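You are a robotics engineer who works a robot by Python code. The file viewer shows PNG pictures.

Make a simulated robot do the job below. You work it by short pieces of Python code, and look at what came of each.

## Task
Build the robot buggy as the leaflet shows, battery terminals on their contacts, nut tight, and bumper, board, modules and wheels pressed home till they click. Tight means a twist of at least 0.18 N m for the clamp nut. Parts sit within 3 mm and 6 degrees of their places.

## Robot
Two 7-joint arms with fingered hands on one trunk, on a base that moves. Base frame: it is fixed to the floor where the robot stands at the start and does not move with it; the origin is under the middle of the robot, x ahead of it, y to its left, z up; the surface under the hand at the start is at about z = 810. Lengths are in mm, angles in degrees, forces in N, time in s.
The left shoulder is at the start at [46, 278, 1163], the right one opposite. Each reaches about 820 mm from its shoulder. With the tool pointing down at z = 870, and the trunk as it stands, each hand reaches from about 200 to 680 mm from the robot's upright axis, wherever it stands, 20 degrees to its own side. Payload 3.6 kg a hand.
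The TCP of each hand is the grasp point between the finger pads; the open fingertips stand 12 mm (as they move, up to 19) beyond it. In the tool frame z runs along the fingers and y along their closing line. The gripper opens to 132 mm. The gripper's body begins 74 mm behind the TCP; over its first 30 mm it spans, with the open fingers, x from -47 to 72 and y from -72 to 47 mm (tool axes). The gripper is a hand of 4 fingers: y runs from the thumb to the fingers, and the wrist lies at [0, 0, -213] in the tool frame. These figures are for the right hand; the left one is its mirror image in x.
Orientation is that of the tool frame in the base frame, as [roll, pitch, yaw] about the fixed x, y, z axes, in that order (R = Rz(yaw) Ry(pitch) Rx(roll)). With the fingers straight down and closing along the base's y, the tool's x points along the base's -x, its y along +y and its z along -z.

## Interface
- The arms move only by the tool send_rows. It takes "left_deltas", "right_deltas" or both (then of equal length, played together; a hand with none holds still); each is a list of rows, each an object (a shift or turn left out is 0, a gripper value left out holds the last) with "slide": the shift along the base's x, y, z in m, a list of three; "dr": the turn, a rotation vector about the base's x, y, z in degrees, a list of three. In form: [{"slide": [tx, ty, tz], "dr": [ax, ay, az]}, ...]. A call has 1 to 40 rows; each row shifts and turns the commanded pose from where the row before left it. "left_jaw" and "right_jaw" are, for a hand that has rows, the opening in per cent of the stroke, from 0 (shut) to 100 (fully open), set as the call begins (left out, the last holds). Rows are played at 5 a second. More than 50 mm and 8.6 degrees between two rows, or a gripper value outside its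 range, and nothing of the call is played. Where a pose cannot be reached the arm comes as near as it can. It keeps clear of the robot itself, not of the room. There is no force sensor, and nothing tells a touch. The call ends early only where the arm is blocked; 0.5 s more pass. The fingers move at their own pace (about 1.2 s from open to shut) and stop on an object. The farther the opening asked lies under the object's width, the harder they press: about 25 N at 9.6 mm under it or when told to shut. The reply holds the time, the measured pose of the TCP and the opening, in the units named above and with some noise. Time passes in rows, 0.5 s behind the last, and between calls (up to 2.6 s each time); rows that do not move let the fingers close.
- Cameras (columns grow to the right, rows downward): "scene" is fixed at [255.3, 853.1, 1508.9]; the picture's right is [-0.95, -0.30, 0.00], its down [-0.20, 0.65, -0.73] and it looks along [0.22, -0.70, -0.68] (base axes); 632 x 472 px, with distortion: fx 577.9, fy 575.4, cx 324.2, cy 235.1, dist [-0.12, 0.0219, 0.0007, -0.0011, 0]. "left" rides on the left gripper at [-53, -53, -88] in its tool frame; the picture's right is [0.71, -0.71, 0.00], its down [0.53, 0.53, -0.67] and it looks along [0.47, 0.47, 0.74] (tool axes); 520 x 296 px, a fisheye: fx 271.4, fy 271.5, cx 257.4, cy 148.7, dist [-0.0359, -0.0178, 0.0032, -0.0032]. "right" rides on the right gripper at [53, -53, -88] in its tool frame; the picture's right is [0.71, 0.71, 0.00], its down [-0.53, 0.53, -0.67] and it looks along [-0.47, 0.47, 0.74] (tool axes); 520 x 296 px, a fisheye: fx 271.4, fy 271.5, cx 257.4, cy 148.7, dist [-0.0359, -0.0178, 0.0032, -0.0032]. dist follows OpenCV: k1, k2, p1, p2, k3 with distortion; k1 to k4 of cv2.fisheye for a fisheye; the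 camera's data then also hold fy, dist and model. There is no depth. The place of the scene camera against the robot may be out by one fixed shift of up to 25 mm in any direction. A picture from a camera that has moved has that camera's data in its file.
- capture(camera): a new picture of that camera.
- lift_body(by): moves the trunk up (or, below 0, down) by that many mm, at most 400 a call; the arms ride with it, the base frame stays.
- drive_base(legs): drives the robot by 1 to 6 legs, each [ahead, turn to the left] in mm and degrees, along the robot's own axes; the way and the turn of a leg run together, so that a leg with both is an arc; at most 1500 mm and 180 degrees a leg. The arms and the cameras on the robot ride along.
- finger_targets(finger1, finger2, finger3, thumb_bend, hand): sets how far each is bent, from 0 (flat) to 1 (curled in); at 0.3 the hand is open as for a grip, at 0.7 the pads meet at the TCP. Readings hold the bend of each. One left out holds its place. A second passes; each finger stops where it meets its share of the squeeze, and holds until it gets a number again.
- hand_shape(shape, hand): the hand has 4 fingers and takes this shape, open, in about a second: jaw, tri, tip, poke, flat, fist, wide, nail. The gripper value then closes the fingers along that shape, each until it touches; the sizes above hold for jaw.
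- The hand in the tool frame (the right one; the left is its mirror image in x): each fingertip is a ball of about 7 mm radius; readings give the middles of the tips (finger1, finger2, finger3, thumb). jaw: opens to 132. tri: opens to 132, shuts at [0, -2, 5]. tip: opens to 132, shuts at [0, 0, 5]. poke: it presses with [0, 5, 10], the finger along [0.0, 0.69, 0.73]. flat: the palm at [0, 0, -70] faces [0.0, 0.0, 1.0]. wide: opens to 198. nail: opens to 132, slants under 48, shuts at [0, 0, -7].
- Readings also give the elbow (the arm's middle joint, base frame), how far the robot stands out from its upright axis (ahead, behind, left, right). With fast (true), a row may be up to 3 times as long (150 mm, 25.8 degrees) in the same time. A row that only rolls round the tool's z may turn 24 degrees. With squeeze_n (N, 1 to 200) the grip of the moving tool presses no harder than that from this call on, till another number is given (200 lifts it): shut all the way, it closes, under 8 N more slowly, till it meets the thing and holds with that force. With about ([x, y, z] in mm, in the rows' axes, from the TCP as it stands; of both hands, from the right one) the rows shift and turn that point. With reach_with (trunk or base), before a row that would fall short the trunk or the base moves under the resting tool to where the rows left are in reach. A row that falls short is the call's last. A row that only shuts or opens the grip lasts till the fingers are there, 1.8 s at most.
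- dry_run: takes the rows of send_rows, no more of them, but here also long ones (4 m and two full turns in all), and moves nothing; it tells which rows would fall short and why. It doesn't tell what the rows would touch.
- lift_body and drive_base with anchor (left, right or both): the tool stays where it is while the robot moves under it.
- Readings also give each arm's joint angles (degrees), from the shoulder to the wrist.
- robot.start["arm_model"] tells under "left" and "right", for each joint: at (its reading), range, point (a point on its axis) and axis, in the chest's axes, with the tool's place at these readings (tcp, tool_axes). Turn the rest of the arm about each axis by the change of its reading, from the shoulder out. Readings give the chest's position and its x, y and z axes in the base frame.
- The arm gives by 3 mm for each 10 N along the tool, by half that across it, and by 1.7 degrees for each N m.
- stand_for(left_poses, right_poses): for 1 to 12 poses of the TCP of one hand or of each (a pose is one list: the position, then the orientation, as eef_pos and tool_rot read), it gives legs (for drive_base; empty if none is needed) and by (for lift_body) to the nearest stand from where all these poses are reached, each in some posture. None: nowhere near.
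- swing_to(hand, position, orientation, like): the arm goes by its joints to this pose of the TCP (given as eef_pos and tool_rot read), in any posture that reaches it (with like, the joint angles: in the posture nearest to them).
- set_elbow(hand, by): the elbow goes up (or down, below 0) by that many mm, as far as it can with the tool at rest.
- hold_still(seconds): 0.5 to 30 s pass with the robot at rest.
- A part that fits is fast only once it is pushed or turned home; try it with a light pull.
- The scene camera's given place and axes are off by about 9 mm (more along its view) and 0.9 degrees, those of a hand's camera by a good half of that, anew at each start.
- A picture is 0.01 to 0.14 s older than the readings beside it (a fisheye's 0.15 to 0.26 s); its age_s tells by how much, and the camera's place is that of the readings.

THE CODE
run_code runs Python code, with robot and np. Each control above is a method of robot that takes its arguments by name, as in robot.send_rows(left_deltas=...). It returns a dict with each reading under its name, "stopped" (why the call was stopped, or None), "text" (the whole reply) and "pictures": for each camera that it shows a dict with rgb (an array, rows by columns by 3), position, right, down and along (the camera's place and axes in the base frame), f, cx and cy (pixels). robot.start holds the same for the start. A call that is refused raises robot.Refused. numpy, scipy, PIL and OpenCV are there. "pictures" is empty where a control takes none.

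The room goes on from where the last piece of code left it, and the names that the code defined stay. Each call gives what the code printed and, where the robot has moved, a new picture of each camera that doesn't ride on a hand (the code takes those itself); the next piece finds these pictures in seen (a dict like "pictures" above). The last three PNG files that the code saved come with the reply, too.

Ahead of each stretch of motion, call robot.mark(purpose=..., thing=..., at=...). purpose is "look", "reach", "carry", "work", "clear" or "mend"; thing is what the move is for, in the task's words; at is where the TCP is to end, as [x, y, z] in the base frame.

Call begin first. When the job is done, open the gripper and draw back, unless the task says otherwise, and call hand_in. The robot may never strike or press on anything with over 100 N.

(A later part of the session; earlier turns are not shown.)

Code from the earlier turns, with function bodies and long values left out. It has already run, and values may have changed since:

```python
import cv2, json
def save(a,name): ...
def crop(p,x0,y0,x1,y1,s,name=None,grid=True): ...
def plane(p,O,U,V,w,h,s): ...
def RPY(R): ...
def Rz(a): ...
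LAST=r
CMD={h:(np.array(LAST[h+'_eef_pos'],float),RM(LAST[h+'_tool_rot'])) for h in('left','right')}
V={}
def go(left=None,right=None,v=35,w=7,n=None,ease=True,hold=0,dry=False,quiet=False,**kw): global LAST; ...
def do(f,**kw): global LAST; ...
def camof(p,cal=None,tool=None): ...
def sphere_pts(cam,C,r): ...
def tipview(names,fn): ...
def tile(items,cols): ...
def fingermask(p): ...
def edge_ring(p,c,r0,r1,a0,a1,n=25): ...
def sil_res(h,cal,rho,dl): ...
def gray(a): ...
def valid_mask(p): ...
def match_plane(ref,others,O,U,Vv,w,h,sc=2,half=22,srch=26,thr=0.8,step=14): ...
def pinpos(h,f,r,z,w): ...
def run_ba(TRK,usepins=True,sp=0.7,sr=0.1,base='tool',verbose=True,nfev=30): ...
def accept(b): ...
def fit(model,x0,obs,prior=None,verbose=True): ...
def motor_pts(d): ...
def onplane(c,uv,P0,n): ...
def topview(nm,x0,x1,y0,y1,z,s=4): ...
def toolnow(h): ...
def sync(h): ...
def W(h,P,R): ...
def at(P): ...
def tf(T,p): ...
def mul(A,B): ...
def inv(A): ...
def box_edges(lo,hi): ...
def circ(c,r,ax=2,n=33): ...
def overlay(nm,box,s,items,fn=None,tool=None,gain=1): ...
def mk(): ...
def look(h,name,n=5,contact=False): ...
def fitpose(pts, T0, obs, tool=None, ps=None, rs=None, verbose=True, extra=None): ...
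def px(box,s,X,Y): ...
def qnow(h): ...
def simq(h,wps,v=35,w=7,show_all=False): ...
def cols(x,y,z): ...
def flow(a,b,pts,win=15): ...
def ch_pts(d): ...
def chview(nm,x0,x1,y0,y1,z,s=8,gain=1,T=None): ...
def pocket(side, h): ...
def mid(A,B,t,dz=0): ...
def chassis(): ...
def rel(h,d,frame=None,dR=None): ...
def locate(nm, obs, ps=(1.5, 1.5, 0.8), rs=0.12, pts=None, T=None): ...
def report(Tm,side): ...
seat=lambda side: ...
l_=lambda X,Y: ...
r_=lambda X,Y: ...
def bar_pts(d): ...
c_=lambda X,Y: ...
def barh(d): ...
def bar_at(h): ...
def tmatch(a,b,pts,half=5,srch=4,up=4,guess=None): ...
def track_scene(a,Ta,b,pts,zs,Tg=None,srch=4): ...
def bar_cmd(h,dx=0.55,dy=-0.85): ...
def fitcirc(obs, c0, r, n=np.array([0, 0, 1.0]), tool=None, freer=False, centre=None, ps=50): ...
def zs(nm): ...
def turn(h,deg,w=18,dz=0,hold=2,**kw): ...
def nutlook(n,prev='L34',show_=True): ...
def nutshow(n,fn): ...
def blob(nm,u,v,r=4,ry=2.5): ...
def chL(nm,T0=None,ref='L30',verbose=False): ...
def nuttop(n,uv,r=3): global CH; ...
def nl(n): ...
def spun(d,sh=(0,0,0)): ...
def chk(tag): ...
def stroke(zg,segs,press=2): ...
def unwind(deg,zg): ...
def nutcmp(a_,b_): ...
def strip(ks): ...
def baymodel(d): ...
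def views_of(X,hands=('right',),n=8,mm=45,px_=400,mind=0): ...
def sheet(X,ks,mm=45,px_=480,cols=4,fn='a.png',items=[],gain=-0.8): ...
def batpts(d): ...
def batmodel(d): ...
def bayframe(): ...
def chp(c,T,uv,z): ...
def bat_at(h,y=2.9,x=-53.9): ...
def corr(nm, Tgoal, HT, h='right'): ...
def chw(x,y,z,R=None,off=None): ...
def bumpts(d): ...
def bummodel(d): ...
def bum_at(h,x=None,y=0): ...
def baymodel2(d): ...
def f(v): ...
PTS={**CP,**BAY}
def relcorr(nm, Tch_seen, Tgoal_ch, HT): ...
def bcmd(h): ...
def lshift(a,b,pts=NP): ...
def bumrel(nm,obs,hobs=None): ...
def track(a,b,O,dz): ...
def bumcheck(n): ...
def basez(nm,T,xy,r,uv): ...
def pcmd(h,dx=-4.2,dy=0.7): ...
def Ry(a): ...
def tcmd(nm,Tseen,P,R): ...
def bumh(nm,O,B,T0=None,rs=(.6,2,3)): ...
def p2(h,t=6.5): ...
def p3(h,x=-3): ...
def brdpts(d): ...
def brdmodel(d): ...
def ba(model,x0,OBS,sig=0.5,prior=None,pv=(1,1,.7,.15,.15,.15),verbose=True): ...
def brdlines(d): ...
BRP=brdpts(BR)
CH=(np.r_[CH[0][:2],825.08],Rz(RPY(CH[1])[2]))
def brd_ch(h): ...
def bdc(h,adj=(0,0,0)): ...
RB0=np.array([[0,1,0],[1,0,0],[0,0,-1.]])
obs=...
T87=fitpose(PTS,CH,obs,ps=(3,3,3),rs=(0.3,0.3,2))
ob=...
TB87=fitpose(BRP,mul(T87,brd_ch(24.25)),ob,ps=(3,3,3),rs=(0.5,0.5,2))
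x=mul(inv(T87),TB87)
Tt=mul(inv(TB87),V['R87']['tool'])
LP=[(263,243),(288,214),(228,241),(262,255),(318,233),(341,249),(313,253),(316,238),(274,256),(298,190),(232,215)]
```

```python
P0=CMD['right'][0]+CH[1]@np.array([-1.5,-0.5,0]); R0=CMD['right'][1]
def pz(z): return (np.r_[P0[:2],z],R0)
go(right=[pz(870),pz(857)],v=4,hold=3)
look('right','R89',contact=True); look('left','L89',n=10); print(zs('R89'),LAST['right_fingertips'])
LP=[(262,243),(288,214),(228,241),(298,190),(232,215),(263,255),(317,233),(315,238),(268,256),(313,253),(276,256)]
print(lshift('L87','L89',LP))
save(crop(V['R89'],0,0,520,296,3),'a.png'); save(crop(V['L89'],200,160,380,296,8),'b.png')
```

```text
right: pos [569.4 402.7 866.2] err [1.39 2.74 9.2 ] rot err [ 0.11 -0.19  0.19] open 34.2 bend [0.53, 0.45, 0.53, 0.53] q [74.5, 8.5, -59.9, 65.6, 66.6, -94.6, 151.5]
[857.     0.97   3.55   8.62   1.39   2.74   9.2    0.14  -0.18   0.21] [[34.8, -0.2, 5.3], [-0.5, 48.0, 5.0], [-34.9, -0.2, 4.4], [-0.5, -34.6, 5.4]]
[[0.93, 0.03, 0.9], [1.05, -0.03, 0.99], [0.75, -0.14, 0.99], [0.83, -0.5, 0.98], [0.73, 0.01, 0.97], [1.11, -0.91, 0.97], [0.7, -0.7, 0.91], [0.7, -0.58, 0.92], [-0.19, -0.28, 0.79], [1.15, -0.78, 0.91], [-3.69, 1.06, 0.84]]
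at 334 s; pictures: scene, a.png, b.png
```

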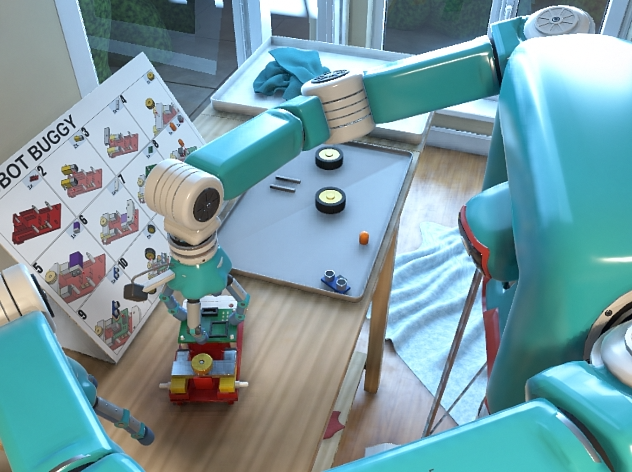

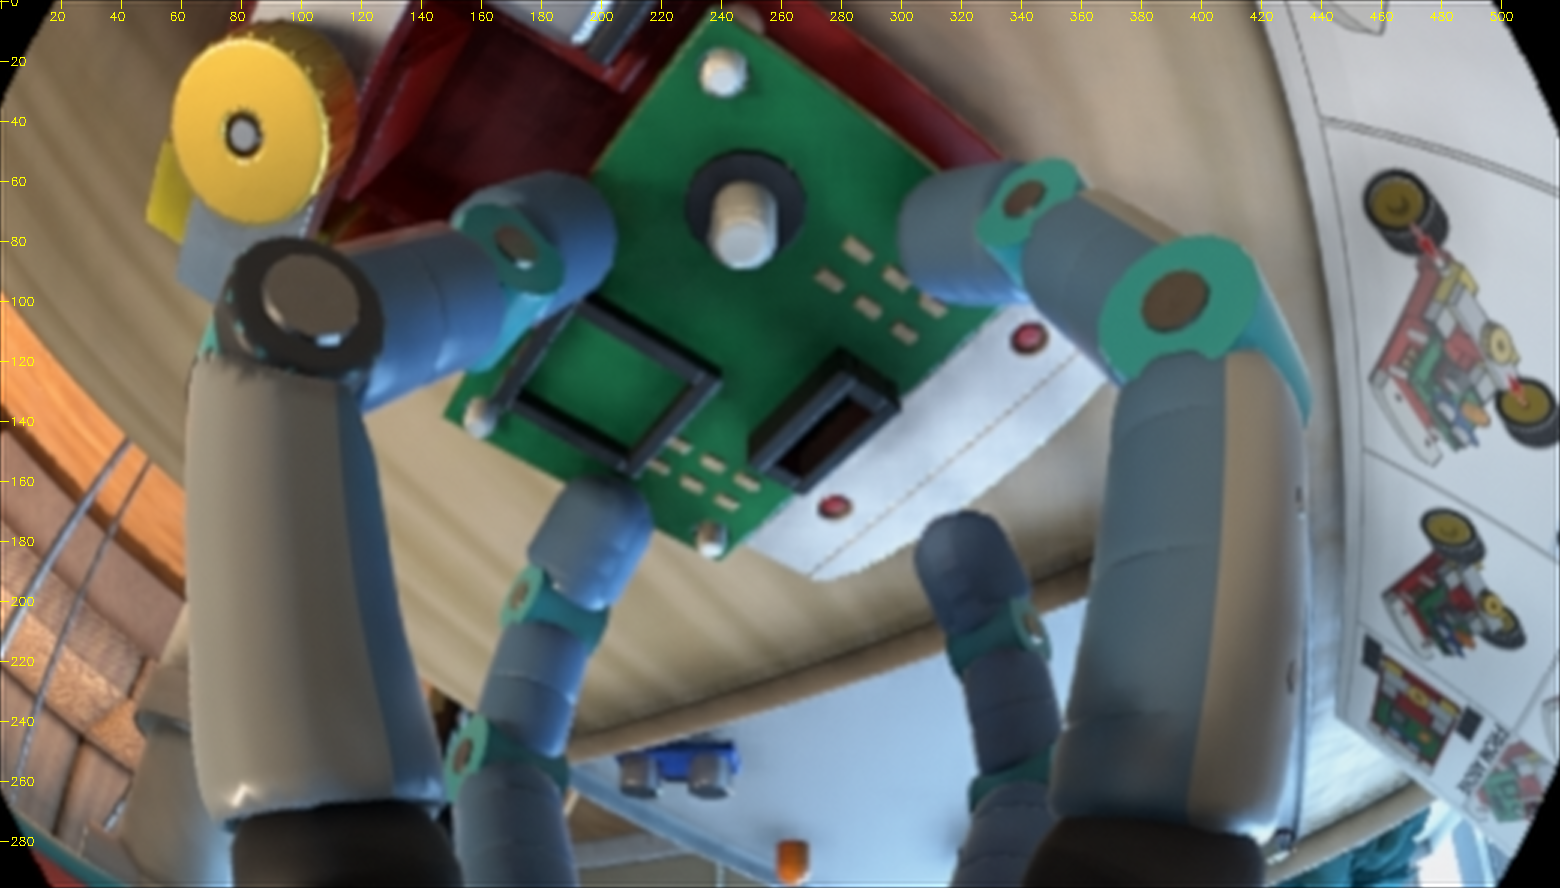

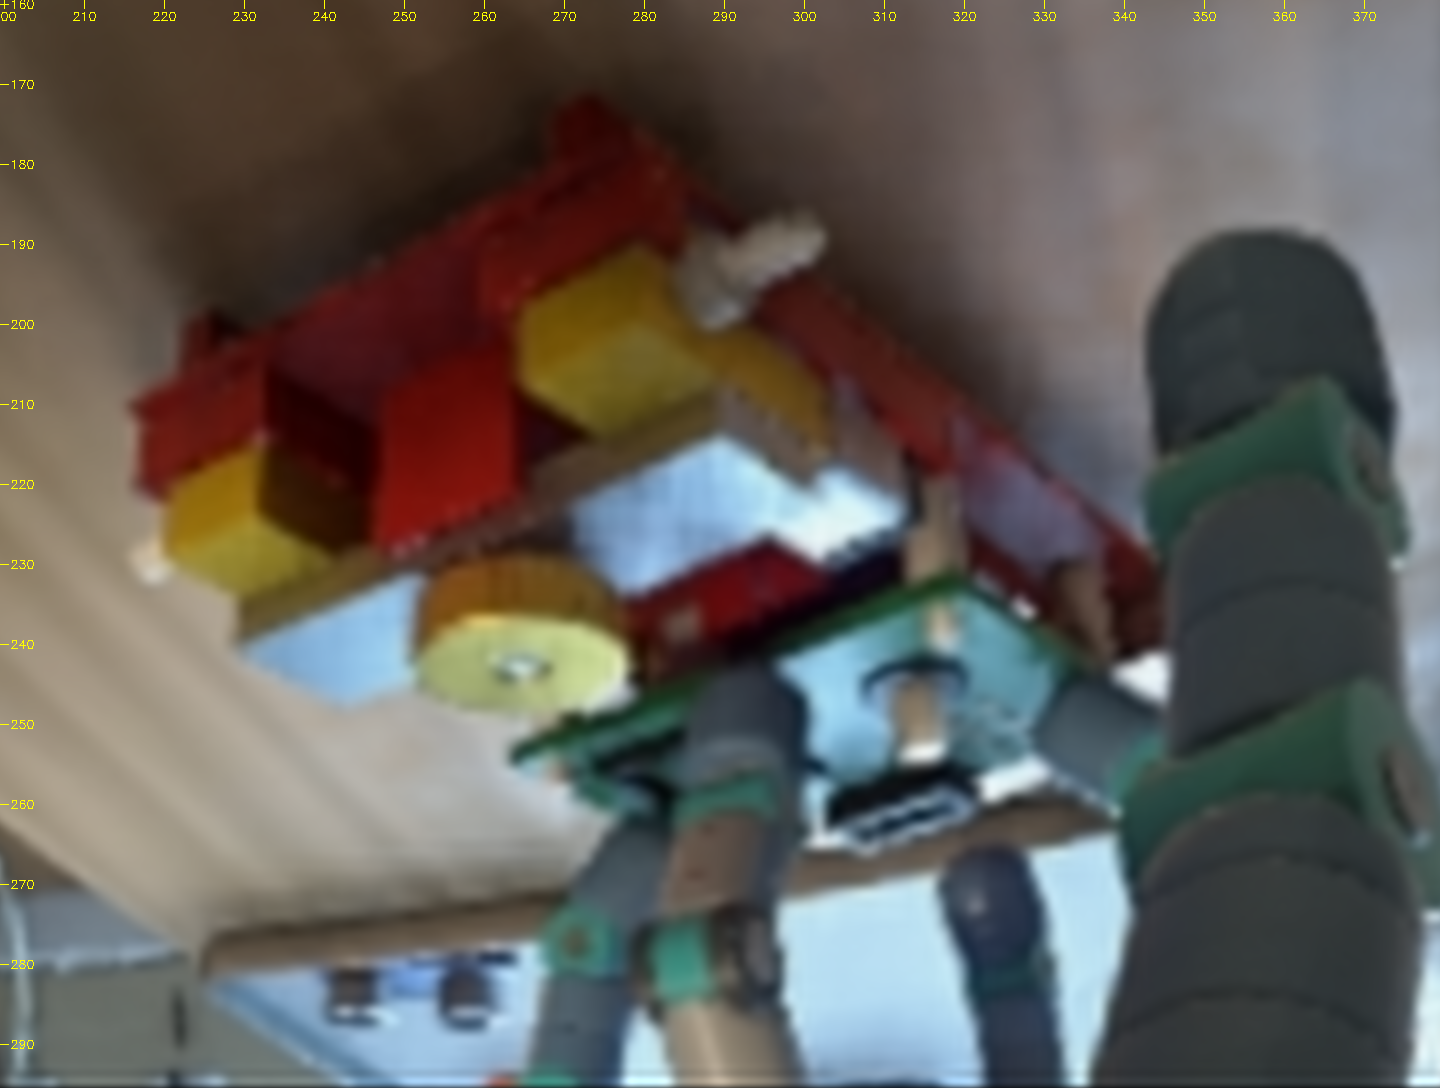

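```python
go(right=[pz(847.5)],v=4,hold=2)
look('right','R90',contact=True); look('left','L90',n=10); print(zs('R90'),LAST['right_fingertips'])
print(lshift('L89','L90',LP))
RP=[(81,44),(241,25),(237,179),(160,139),(342,113),(277,169),(247,80),(240,125),(299,135),(285,83),(242,166),(148,139)]
print(lshift('R89','R90',RP))
save(crop(V['R90'],0,0,520,296,3),'a.png')
```

```text
right: pos [568.1 401.5 866.8] err [ 0.09  1.54 19.3 ] rot err [ 0.14 -0.29  0.19] open 35.3 bend [0.52, 0.45, 0.54, 0.53] q [74.4, 8.4, -59.8, 65.5, 66.4, -94.7, 151.4]
[847.5    0.36   3.69  17.77   0.09   1.54  19.3    0.22  -0.25   0.19] [[36.7, 0.5, 5.7], [-0.5, 48.0, 5.0], [-33.6, 0.3, 5.4], [-0.5, -34.6, 5.4]]
[[1.03, -1.26, 0.83], [0.53, -1.22, 0.98], [0.75, -0.7, 0.99], [1.2, -1.31, 0.97], [0.5, -0.32, 0.95], [0.52, -0.81, 0.99], [0.43, -1.25, 0.96], [0.54, -1.26, 0.98], [1.03, -1.08, 0.97], [0.56, -0.99, 0.98], [0.76, -1.03, 0.93]]
[[1.38, -3.35, 0.98], [3.75, -2.29, 0.97], [2.45, -1.47, 0.97], [1.68, -1.55, 0.99], [2.5, -1.68, 0.98], [2.37, -1.16, 0.98], [3.68, -2.76, 0.92], [2.73, -1.82, 0.98], [2.92, -1.61, 1.0], [3.25, -2.17, 0.98], [2.0, -1.51, 0.98], [1.39, -1.51, 1.0]]
at 336 s; pictures: scene, a.png
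```

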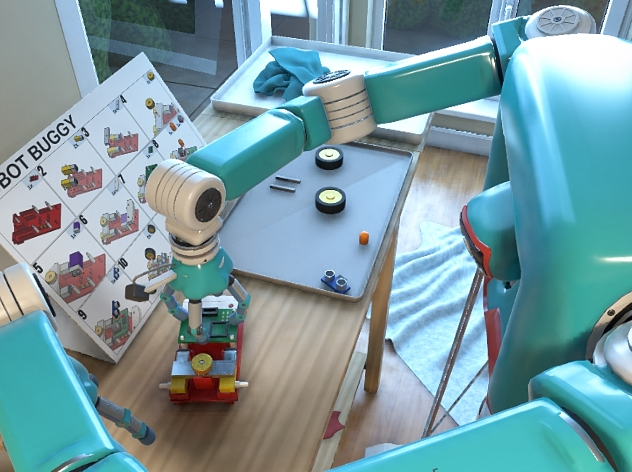

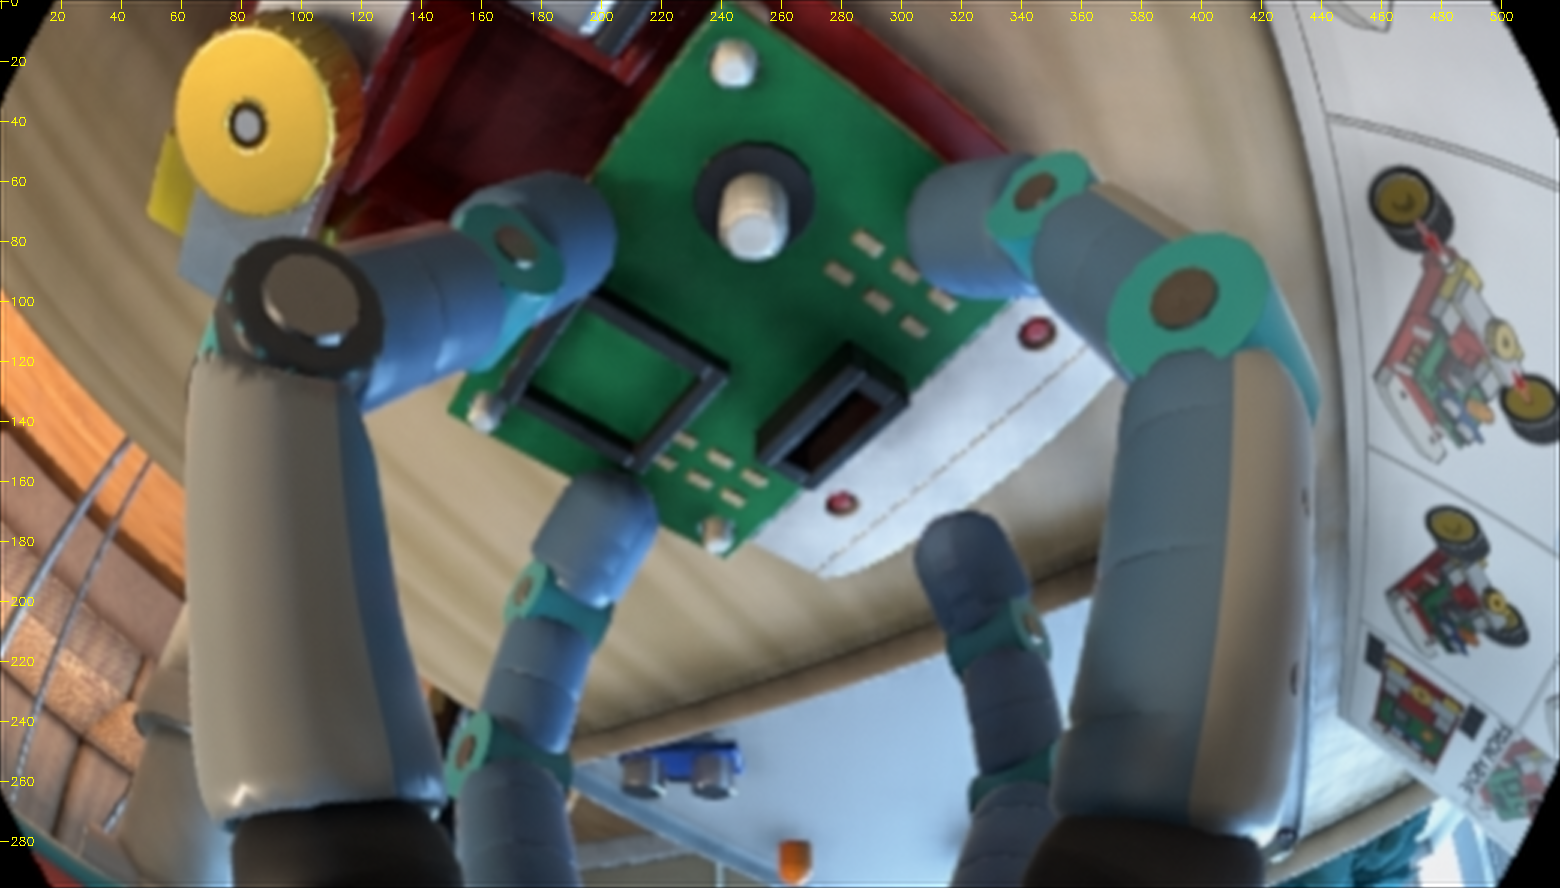

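```python
m=tmatch('R89','R90',RP,half=5,srch=5)
ob=[('R90','cFR',(240.8,186)),('R90','post',(250.7,79)),('R90','qFL',(242.3,123.5)),('R90','qFR',(211.5,156.5)),('R90','sFL',(302.3,133.3)),('R90','cRR',(148.8,137)),('R90','cRL',(241,4))]
TB90=fitpose(BRP,TB87,ob[:-1],ps=(3,3,3),rs=(0.5,0.5,2))
Tt=mul(inv(TB90),V['R90']['tool']); print('tool in board',Tt[0],RPY(Tt[1]), RPY(TB90[1]))
d=TB90[1]@np.array([20.6-Tt[0][0],0-Tt[0][1],0]); Rs=Rz(RPY(TB90[1])[2])@RB0
Ps=CMD['right'][0]+d; Ps[2]=867.9; print(Ps,d)
robot.mark(purpose='work',thing='board',at=[float(x) for x in Ps])
go(right=[pz(869),pz(877)],v=10,quiet=True)
go(right=[(Ps+[0,0,9],Rs)],n=4,hold=3,right_jaw=15)
look('right','R91'); look('left','L91',n=10); print(zs('R91'),LAST['right_fingertips'])
print(lshift('L87','L91',LP))
save(crop(V['R91'],0,0,520,296,3),'a.png')
```

```text
d [ 0.21 -0.15 -1.92 -0.03  0.17 -0.04] +- [0.34 0.47 0.72 0.42 0.39 0.29]
res [('cFR', [-0.1, -0.8]), ('post', [-0.2, -0.8]), ('qFL', [0.2, 1.9]), ('qFR', [2.7, -0.1]), ('sFL', [-0.3, 0.6]), ('cRR', [-0.7, -0.1])]
tool in board [ 6.99  0.03 12.16] [-179.73   -0.4    82.89] [ -0.11   0.04 -69.28]
[572.8  387.22 867.9 ] [  4.79 -12.74  -0.01]
right: pos [573.3 388.1 877.6] err [0.5  0.88 0.7 ] rot err [0.19 0.07 0.08] open 21.0 bend [0.07, 0.65, 0.06, 0.64] q [74.9, 11.6, -60.2, 69.1, 68.5, -95.5, 145.1]
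[876.9    0.85   2.34  -1.21   0.5    0.88   0.7    0.25  -0.03   0.19] [[94.5, 0.2, -6.5], [0.4, 15.7, 4.0], [-95.2, 0.2, -9.0], [0.3, -15.6, 5.5]]
[[0.04, -0.11, 0.85], [0.01, -0.08, 1.0], [0.03, 0.26, 0.98], [-0.25, 0.43, 0.98], [-0.06, -0.26, 0.99], [0.25, -1.01, 0.98], [-0.17, -0.55, 0.94], [-0.32, -0.57, 0.91], [0.44, -0.99, 0.97], [0.06, -0.87, 0.97], [0.36, -1.01, 0.98]]
at 339 s; pictures: scene, a.png
```

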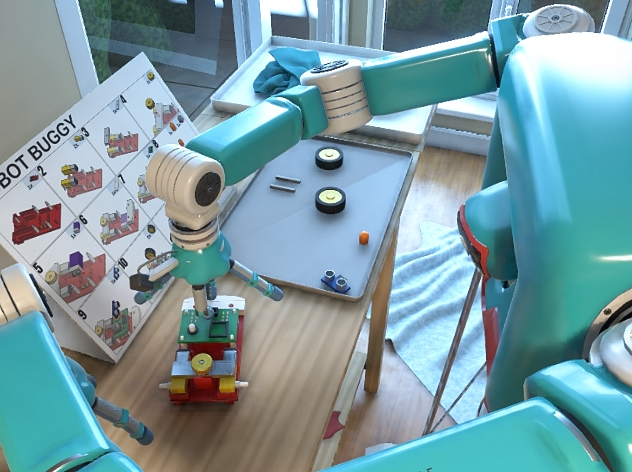

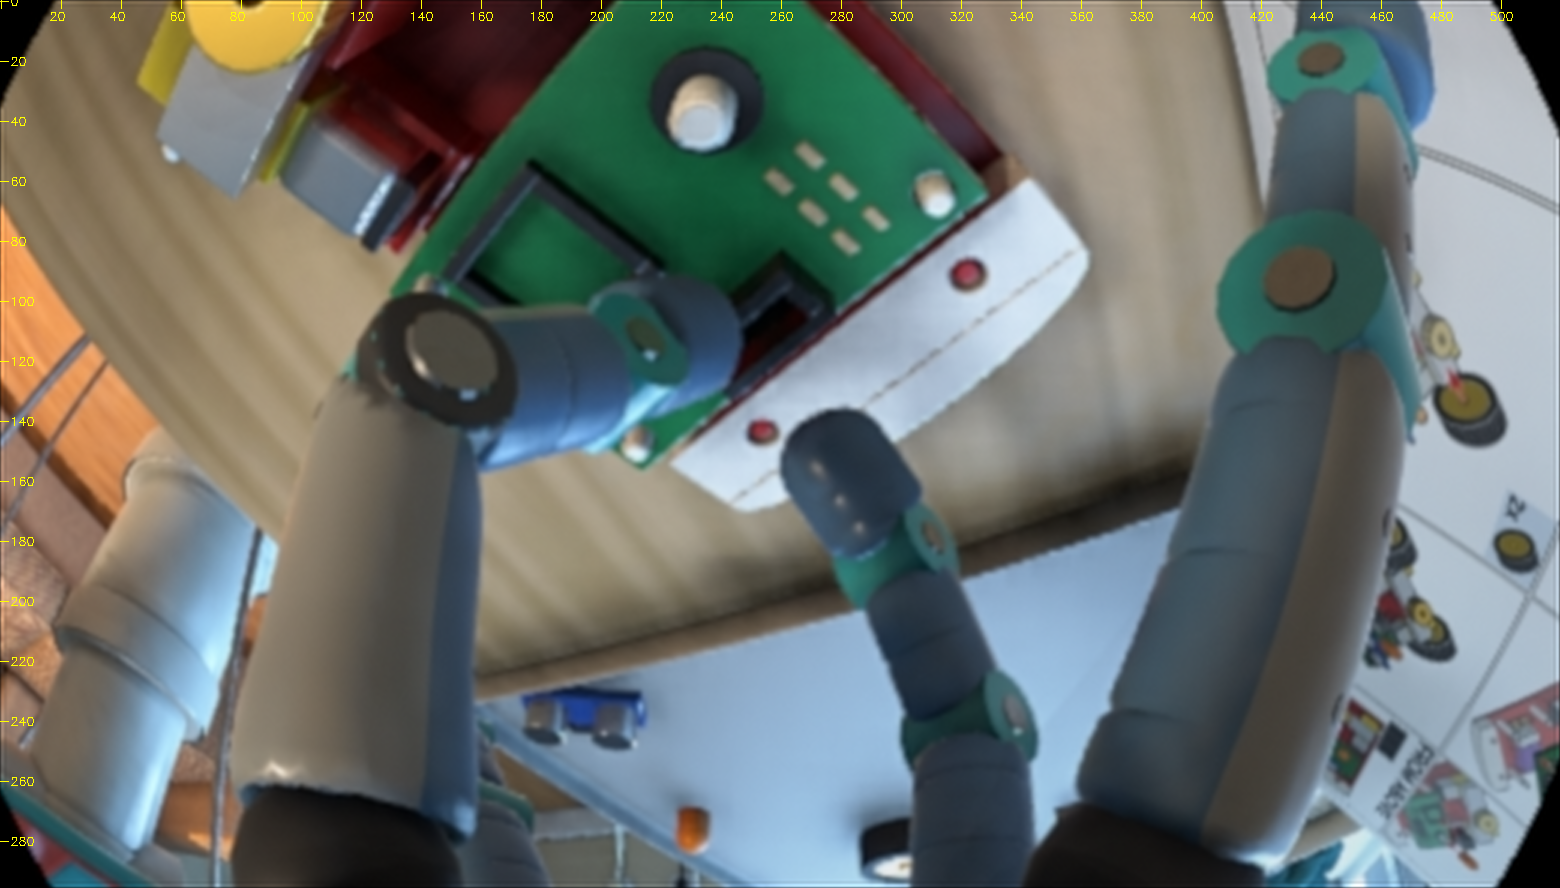

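```python
ob=[('R91','cFL',(328.5,65)),('R91','cFR',(213.5,156)),('R91','post',(233.3,42)),('R91','qRL',(176.7,54.5)),('R91','sFL',(277.5,104.5))]
TB91=fitpose(BRP,TB90,ob,ps=(3,3,3),rs=(0.4,0.4,1))
Tt=mul(inv(TB91),V['R91']['tool']); print('tool in board',Tt[0],RPY(Tt[1]))
d=TB91[1]@np.array([20.6-Tt[0][0],0-Tt[0][1],0]); print(d)
Ps=CMD['right'][0]+np.clip(d,-2,2); Ps[2]=867.5
go(right=[(Ps,Rs)],n=3,hold=1,quiet=True)
go(right=[(Ps,Rs)],n=1,hold=2,right_jaw=0)
look('right','R92',contact=True); look('left','L92',n=8)
go(right=[(Ps+[0,0,5.5],Rs)],n=3,hold=2)
look('right','R93',contact=True); look('left','L93',n=8)
print(zs('R92'),zs('R93'),LAST['right_fingertips'])
LP2=LP+[(341,248),(334,234),(343,232),(318,218)]
print(lshift('L91','L92',LP2)); print(lshift('L92','L93',LP2))
RP=[(322,103),(311,80),(228,60),(262,70),(358,96),(245,178),(66,12)]
print(lshift('R92','R93',RP))
save(tile([crop(V[k],0,0,400,200,3.5) for k in['R92','R93']],1),'a.png'); save(tile([crop(V[k],200,160,360,280,6) for k in['L92','L93']],2),'b.png')
```

```text
d [ 0.6  -0.33 -0.82 -0.13 -0.18 -0.08] +- [0.25 0.35 0.7  0.37 0.37 0.28]
res [('cFL', [-0.7, -0.0]), ('cFR', [0.0, -0.4]), ('post', [0.7, -0.5]), ('qRL', [-0.9, 0.5]), ('sFL', [0.6, 0.4])]
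tool in board [21.36 -0.38 23.48] [-179.63   -0.1    90.27]
[ 0.09  0.84 -0.  ]
right: pos [575.3 388.1 868.8] err [2.42 0.04 1.3 ] rot err [ 0.22 -0.02  0.08] open 7.4 bend [0.15, 0.71, 0.15, 0.68] q [74.3, 11.2, -60.6, 68.2, 67.9, -94.6, 144.6]
right: pos [574.1 389.9 872.9] err [ 1.22  1.84 -0.1 ] rot err [0.09 0.04 0.08] open 7.0 bend [0.16, 0.71, 0.26, 0.68] q [74.6, 11.2, -60.3, 68.4, 68.1, -95.1, 144.8]
[867.5    1.71   1.69   1.62   2.42   0.04   1.3    0.14  -0.22   0.07] [873.    -0.21   1.8   -2.38   1.22   1.84  -0.1    0.22  -0.05   0.1 ] [[85.1, 0.0, -1.1], [0.4, 5.8, 2.3], [-75.9, -0.5, 3.3], [0.1, -5.2, 3.2]]
[[0.39, 0.18, 0.8], [0.52, 0.29, 1.0], [0.44, -0.06, 0.99], [0.51, -0.28, 0.96], [0.28, 0.57, 0.98], [0.41, 0.2, 0.99], [0.46, 0.12, 0.98], [0.23, 0.12, 0.98], [0.28, 0.2, 0.98], [1.4, -0.03, 0.83], [0.36, 0.26, 0.98], [0.08, 0.03, 0.99], [0.26, 0.14, 0.96], [0.05, -0.03, 0.99], [0.37, 0.28, 0.91]]
[[-0.87, 0.06, 0.83], [-1.14, 0.26, 1.0], [-0.63, 0.08, 0.99], [-0.3, 0.0, 0.99], [-0.25, -0.11, 0.96], [-0.57, 1.4, 0.97], [-0.33, 1.26, 0.96], [-0.18, 1.15, 0.97], [-0.47, 1.45, 0.94], [-0.45, 1.46, 0.98], [-0.58, 1.23, 0.95], [0.09, 2.39, 0.94], [0.01, 1.11, 0.85], [0.02, 1.62, 0.96], [-0.04, 1.03, 0.93]]
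[[0.44, 1.0, 0.99], [-0.41, -0.29, 1.0], [-0.7, -1.23, 0.98], [-0.18, -0.73, 0.99], [-4.5, 5.0, 0.92], [0.13, 1.28, 0.97], [3.18, -2.24, 1.0]]
at 343 s; pictures: scene, a.png, b.png
```

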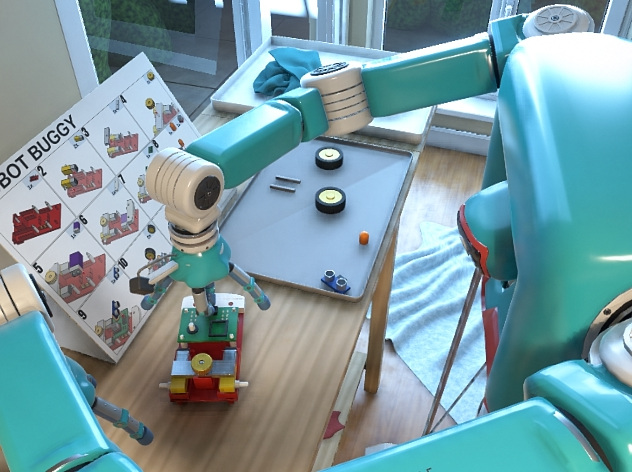

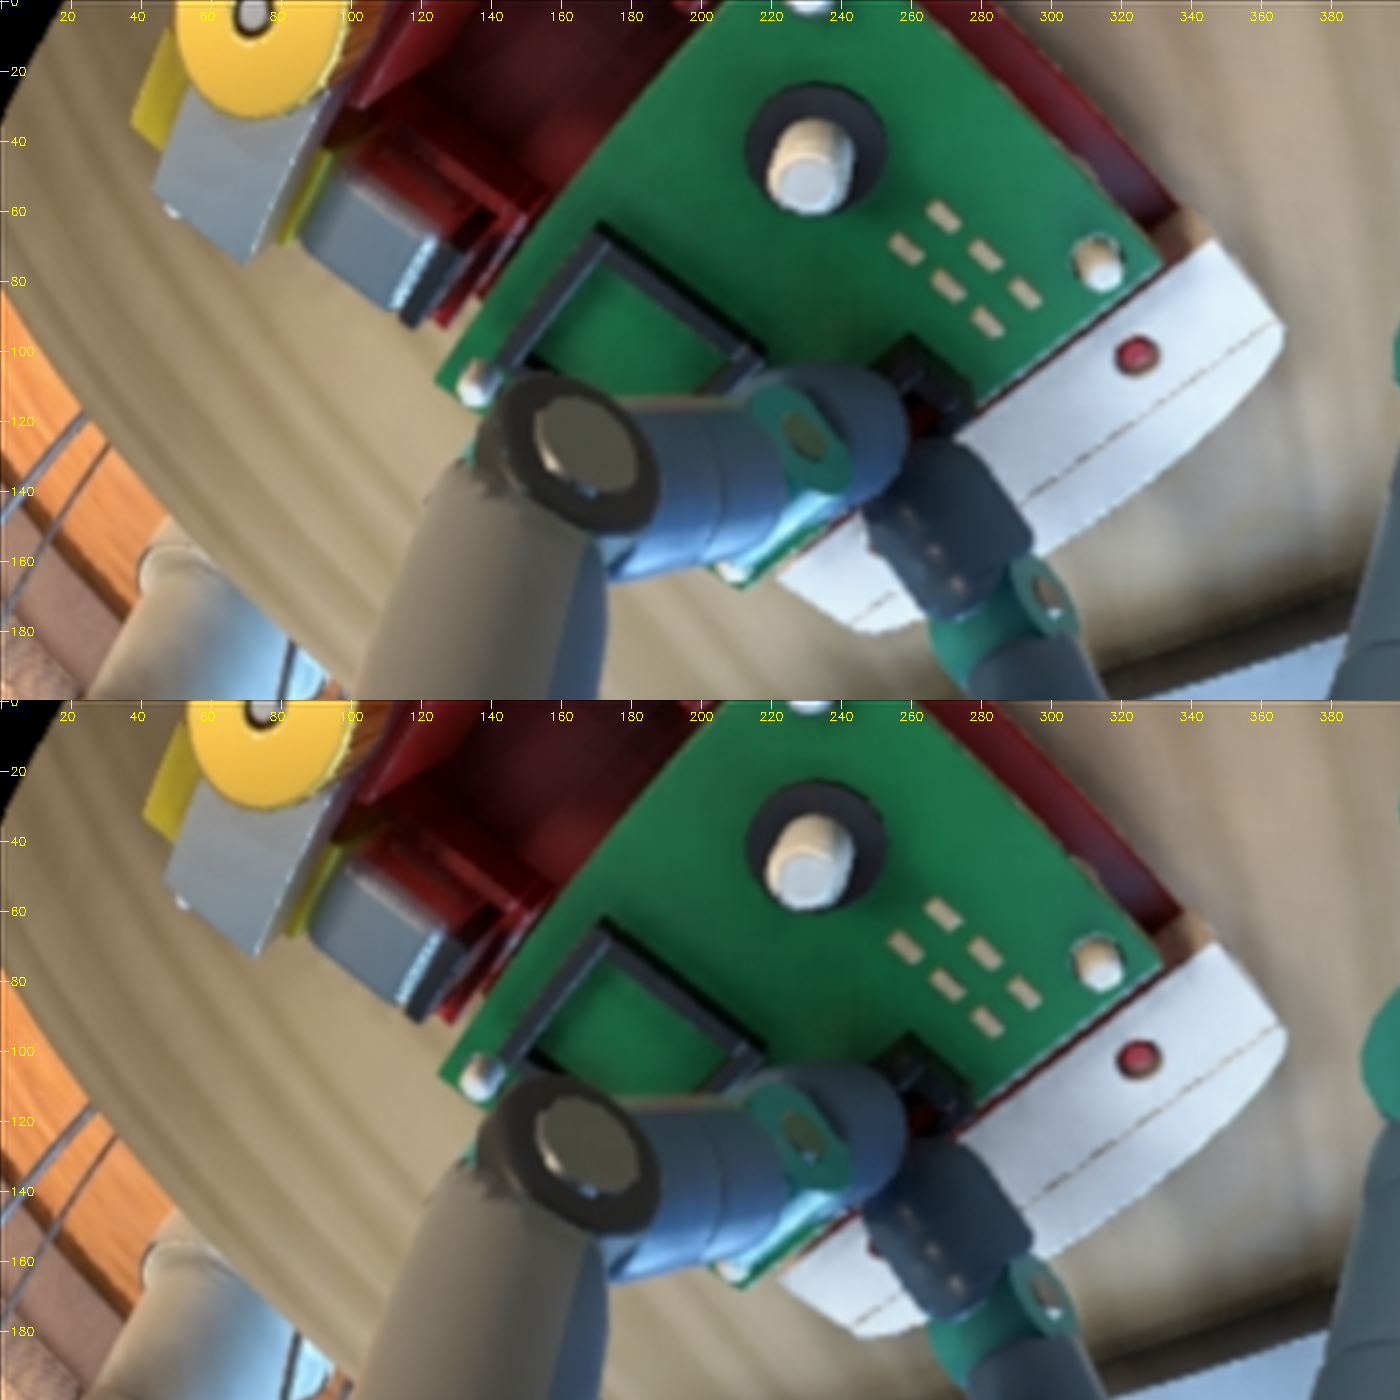

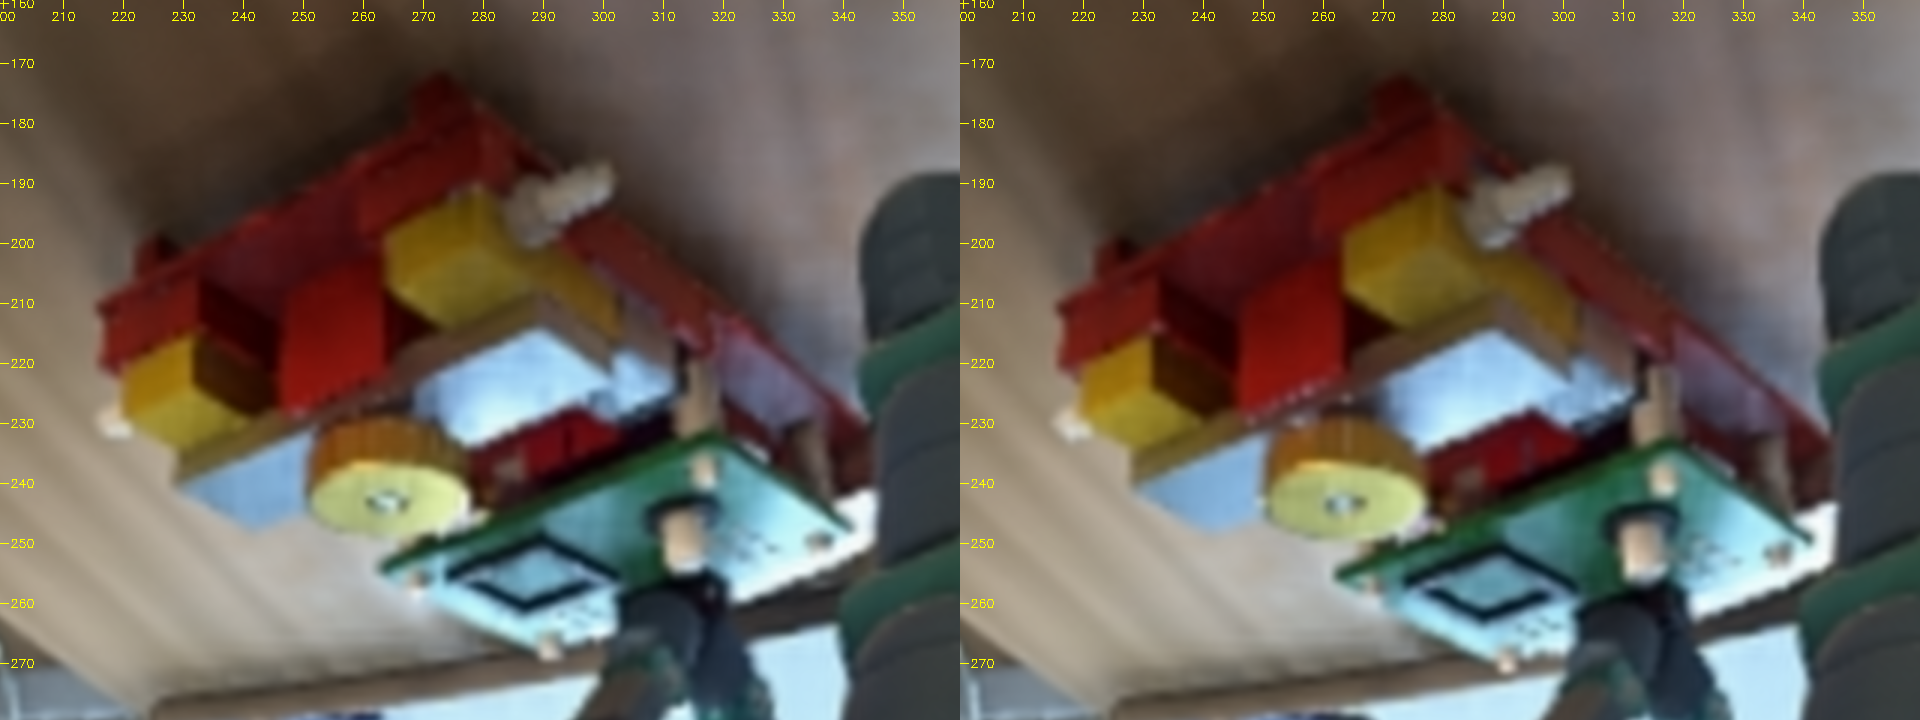

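```python
for X in [(420,130,823),(640,-125,820),(432,240,820)]:
    print(X,[(k,round(d),uv.round().tolist()) for d,k,uv in views_of(X,('right','left'))[:14]])
def leaf(y,z): return np.array([679.5-0.016*(y-280)+0.575*(z-812),y,z])
print([(k,round(d)) for d,k,uv in views_of(leaf(130,930),('right','left'))[:25]])
ks=[k for d,k,uv in views_of((640,-125,820),('right',))[:8]]
sheet(np.array((640,-125,820.)),ks,mm=45,fn='a.png')
ks=[k for d,k,uv in views_of((420,130,823),('right',))[:8]]
sheet(np.array((420,130,823.)),ks,mm=30,fn='b.png')
```

```text
(420, 130, 823) [('R13', 199, [459.0, 176.0]), ('R12', 206, [460.0, 179.0]), ('R14', 212, [398.0, 104.0]), ('R11', 237, [428.0, 137.0]), ('R68', 250, [473.0, 162.0]), ('R22', 250, [459.0, 145.0]), ('R21', 251, [490.0, 212.0]), ('R20', 253, [490.0, 210.0]), ('R67', 254, [468.0, 155.0]), ('R19', 264, [484.0, 168.0]), ('R61', 295, [242.0, 261.0]), ('R18', 295, [425.0, 192.0]), ('R60', 300, [241.0, 252.0]), ('R29', 348, [426.0, 240.0])]
(640, -125, 820) [('R20', 271, [119.0, 267.0]), ('R21', 271, [117.0, 269.0]), ('R12', 277, [58.0, 222.0]), ('R13', 277, [52.0, 218.0]), ('R19', 286, [140.0, 241.0]), ('R18', 288, [95.0, 187.0]), ('R22', 290, [107.0, 205.0]), ('R11', 299, [73.0, 177.0]), ('R14', 302, [32.0, 141.0]), ('R0', 461, [106.0, 62.0]), ('R78', 538, [16.0, 240.0]), ('R79', 539, [17.0, 238.0]), ('R71', 541, [24.0, 246.0]), ('R70', 543, [25.0, 242.0])]
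(432, 240, 820) [('R81', 179, [382.0, 134.0]), ('R80', 181, [381.0, 131.0]), ('R68', 236, [363.0, 211.0]), ('R67', 240, [360.0, 203.0]), ('L18', 265, [329.0, 38.0]), ('L17', 265, [329.0, 38.0]), ('L8', 292, [361.0, 81.0]), ('L9', 293, [362.0, 79.0]), ('L10', 293, [362.0, 79.0]), ('L3b', 300, [506.0, 27.0]), ('L3', 300, [505.0, 27.0]), ('R14', 300, [438.0, 167.0]), ('R13', 302, [482.0, 213.0]), ('L16', 303, [320.0, 27.0])]
[('R3b', 232), ('R3', 232), ('R6', 237), ('R2', 303), ('R81', 312), ('R80', 312), ('R91', 355), ('R93', 356), ('R83', 357), ('R84', 358), ('R85', 358), ('R86', 358), ('R82', 359), ('R1', 419), ('R0', 494), ('L42', 545), ('L41', 545), ('L44', 546), ('L54', 546), ('L53', 546), ('L51', 546), ('L55', 546), ('L52', 546), ('L47', 546), ('L48', 546)]
at 343 s; pictures: a.png, b.png
```

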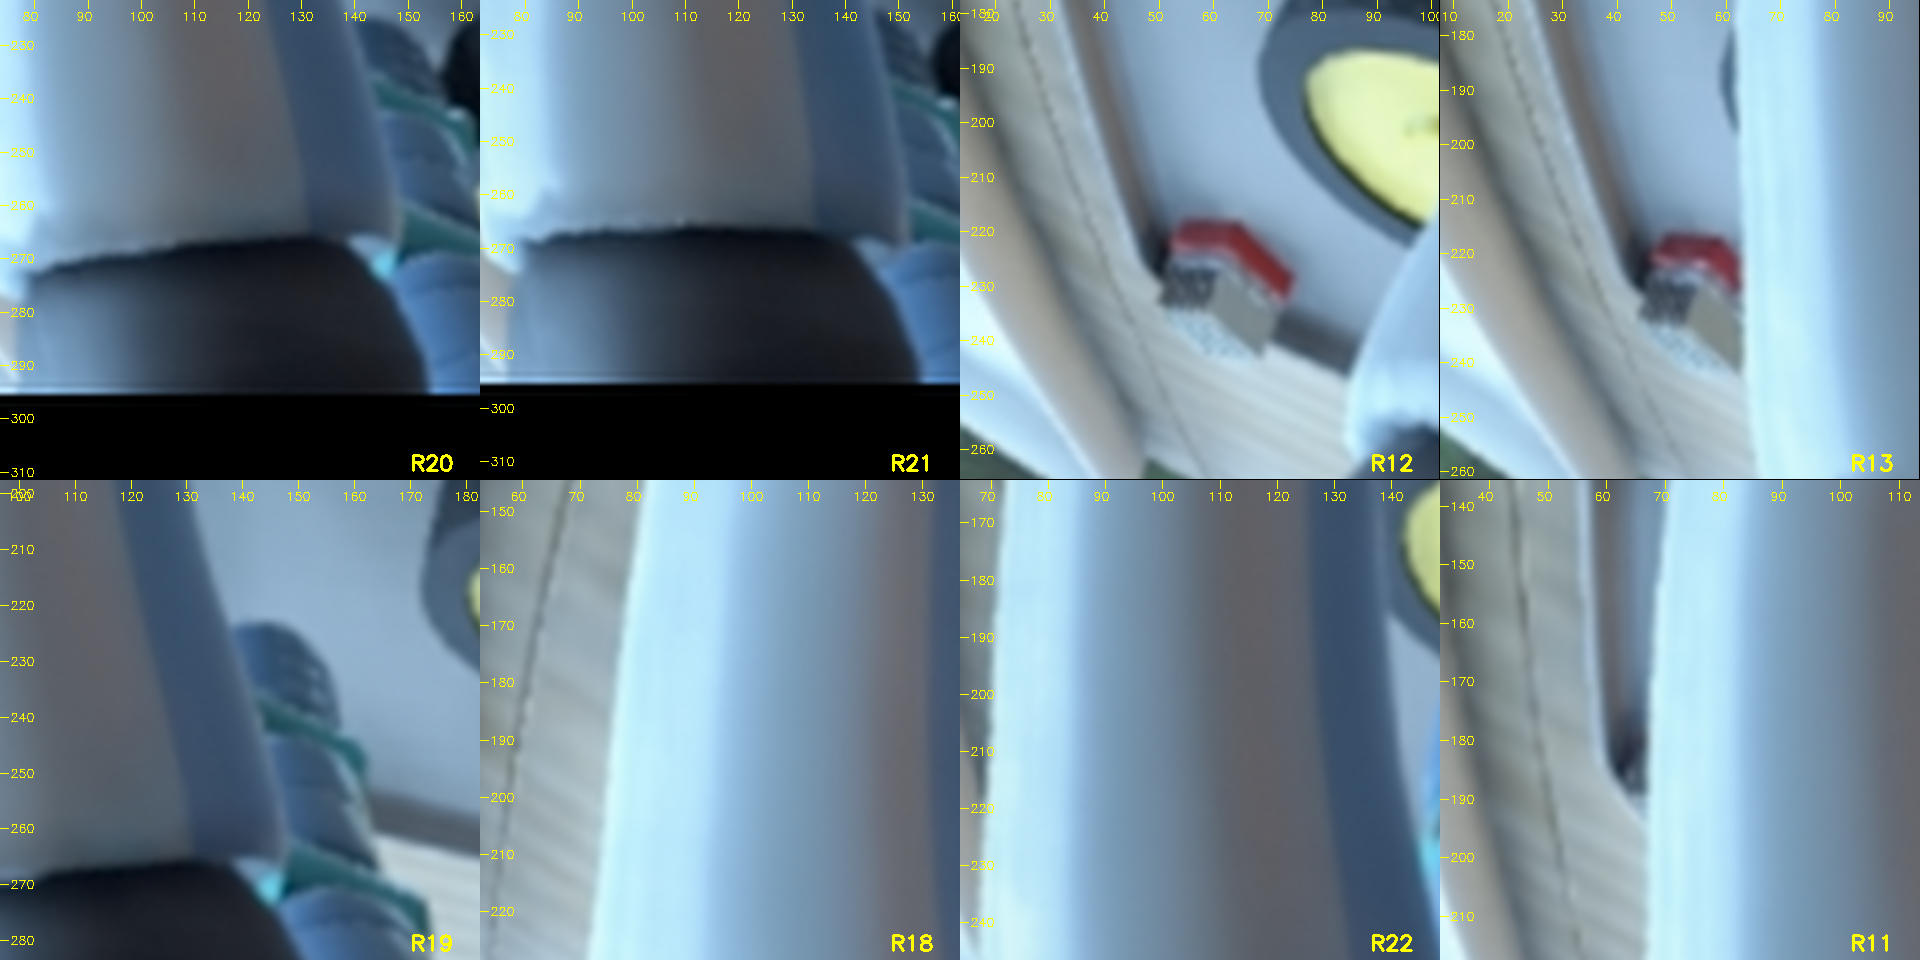

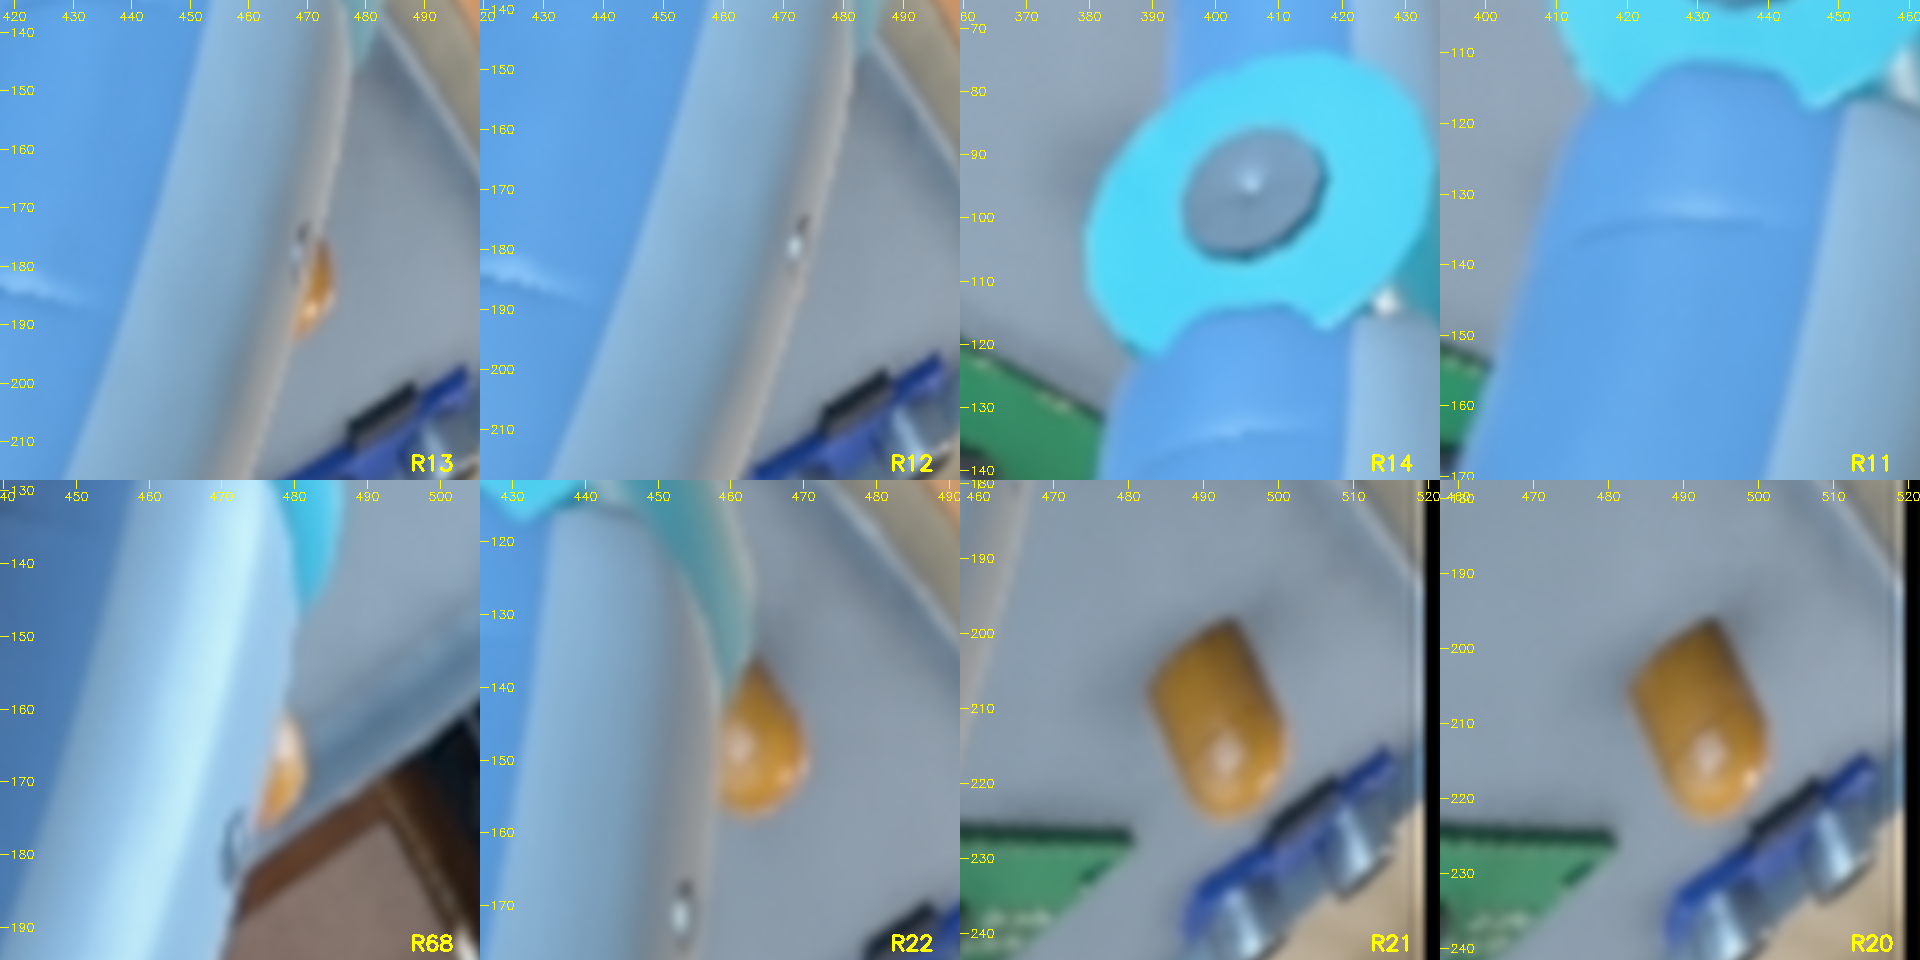

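```python
u=np.array([0.016,-1,0]); u/=np.linalg.norm(u); vv=-np.array([0.575,0,1]); vv/=np.linalg.norm(vv)
ims=[]
for k in ['R3b','R6','R2','R80']:
    a=plane(camof(V[k]),leaf(300,1010),u,vv,240,230,4).copy(); cv2.putText(a,k,(10,30),0,1,(255,0,0),2); ims.append(a)
save(tile(ims,2),'a.png')
```

```text
at 343 s; pictures: a.png
```

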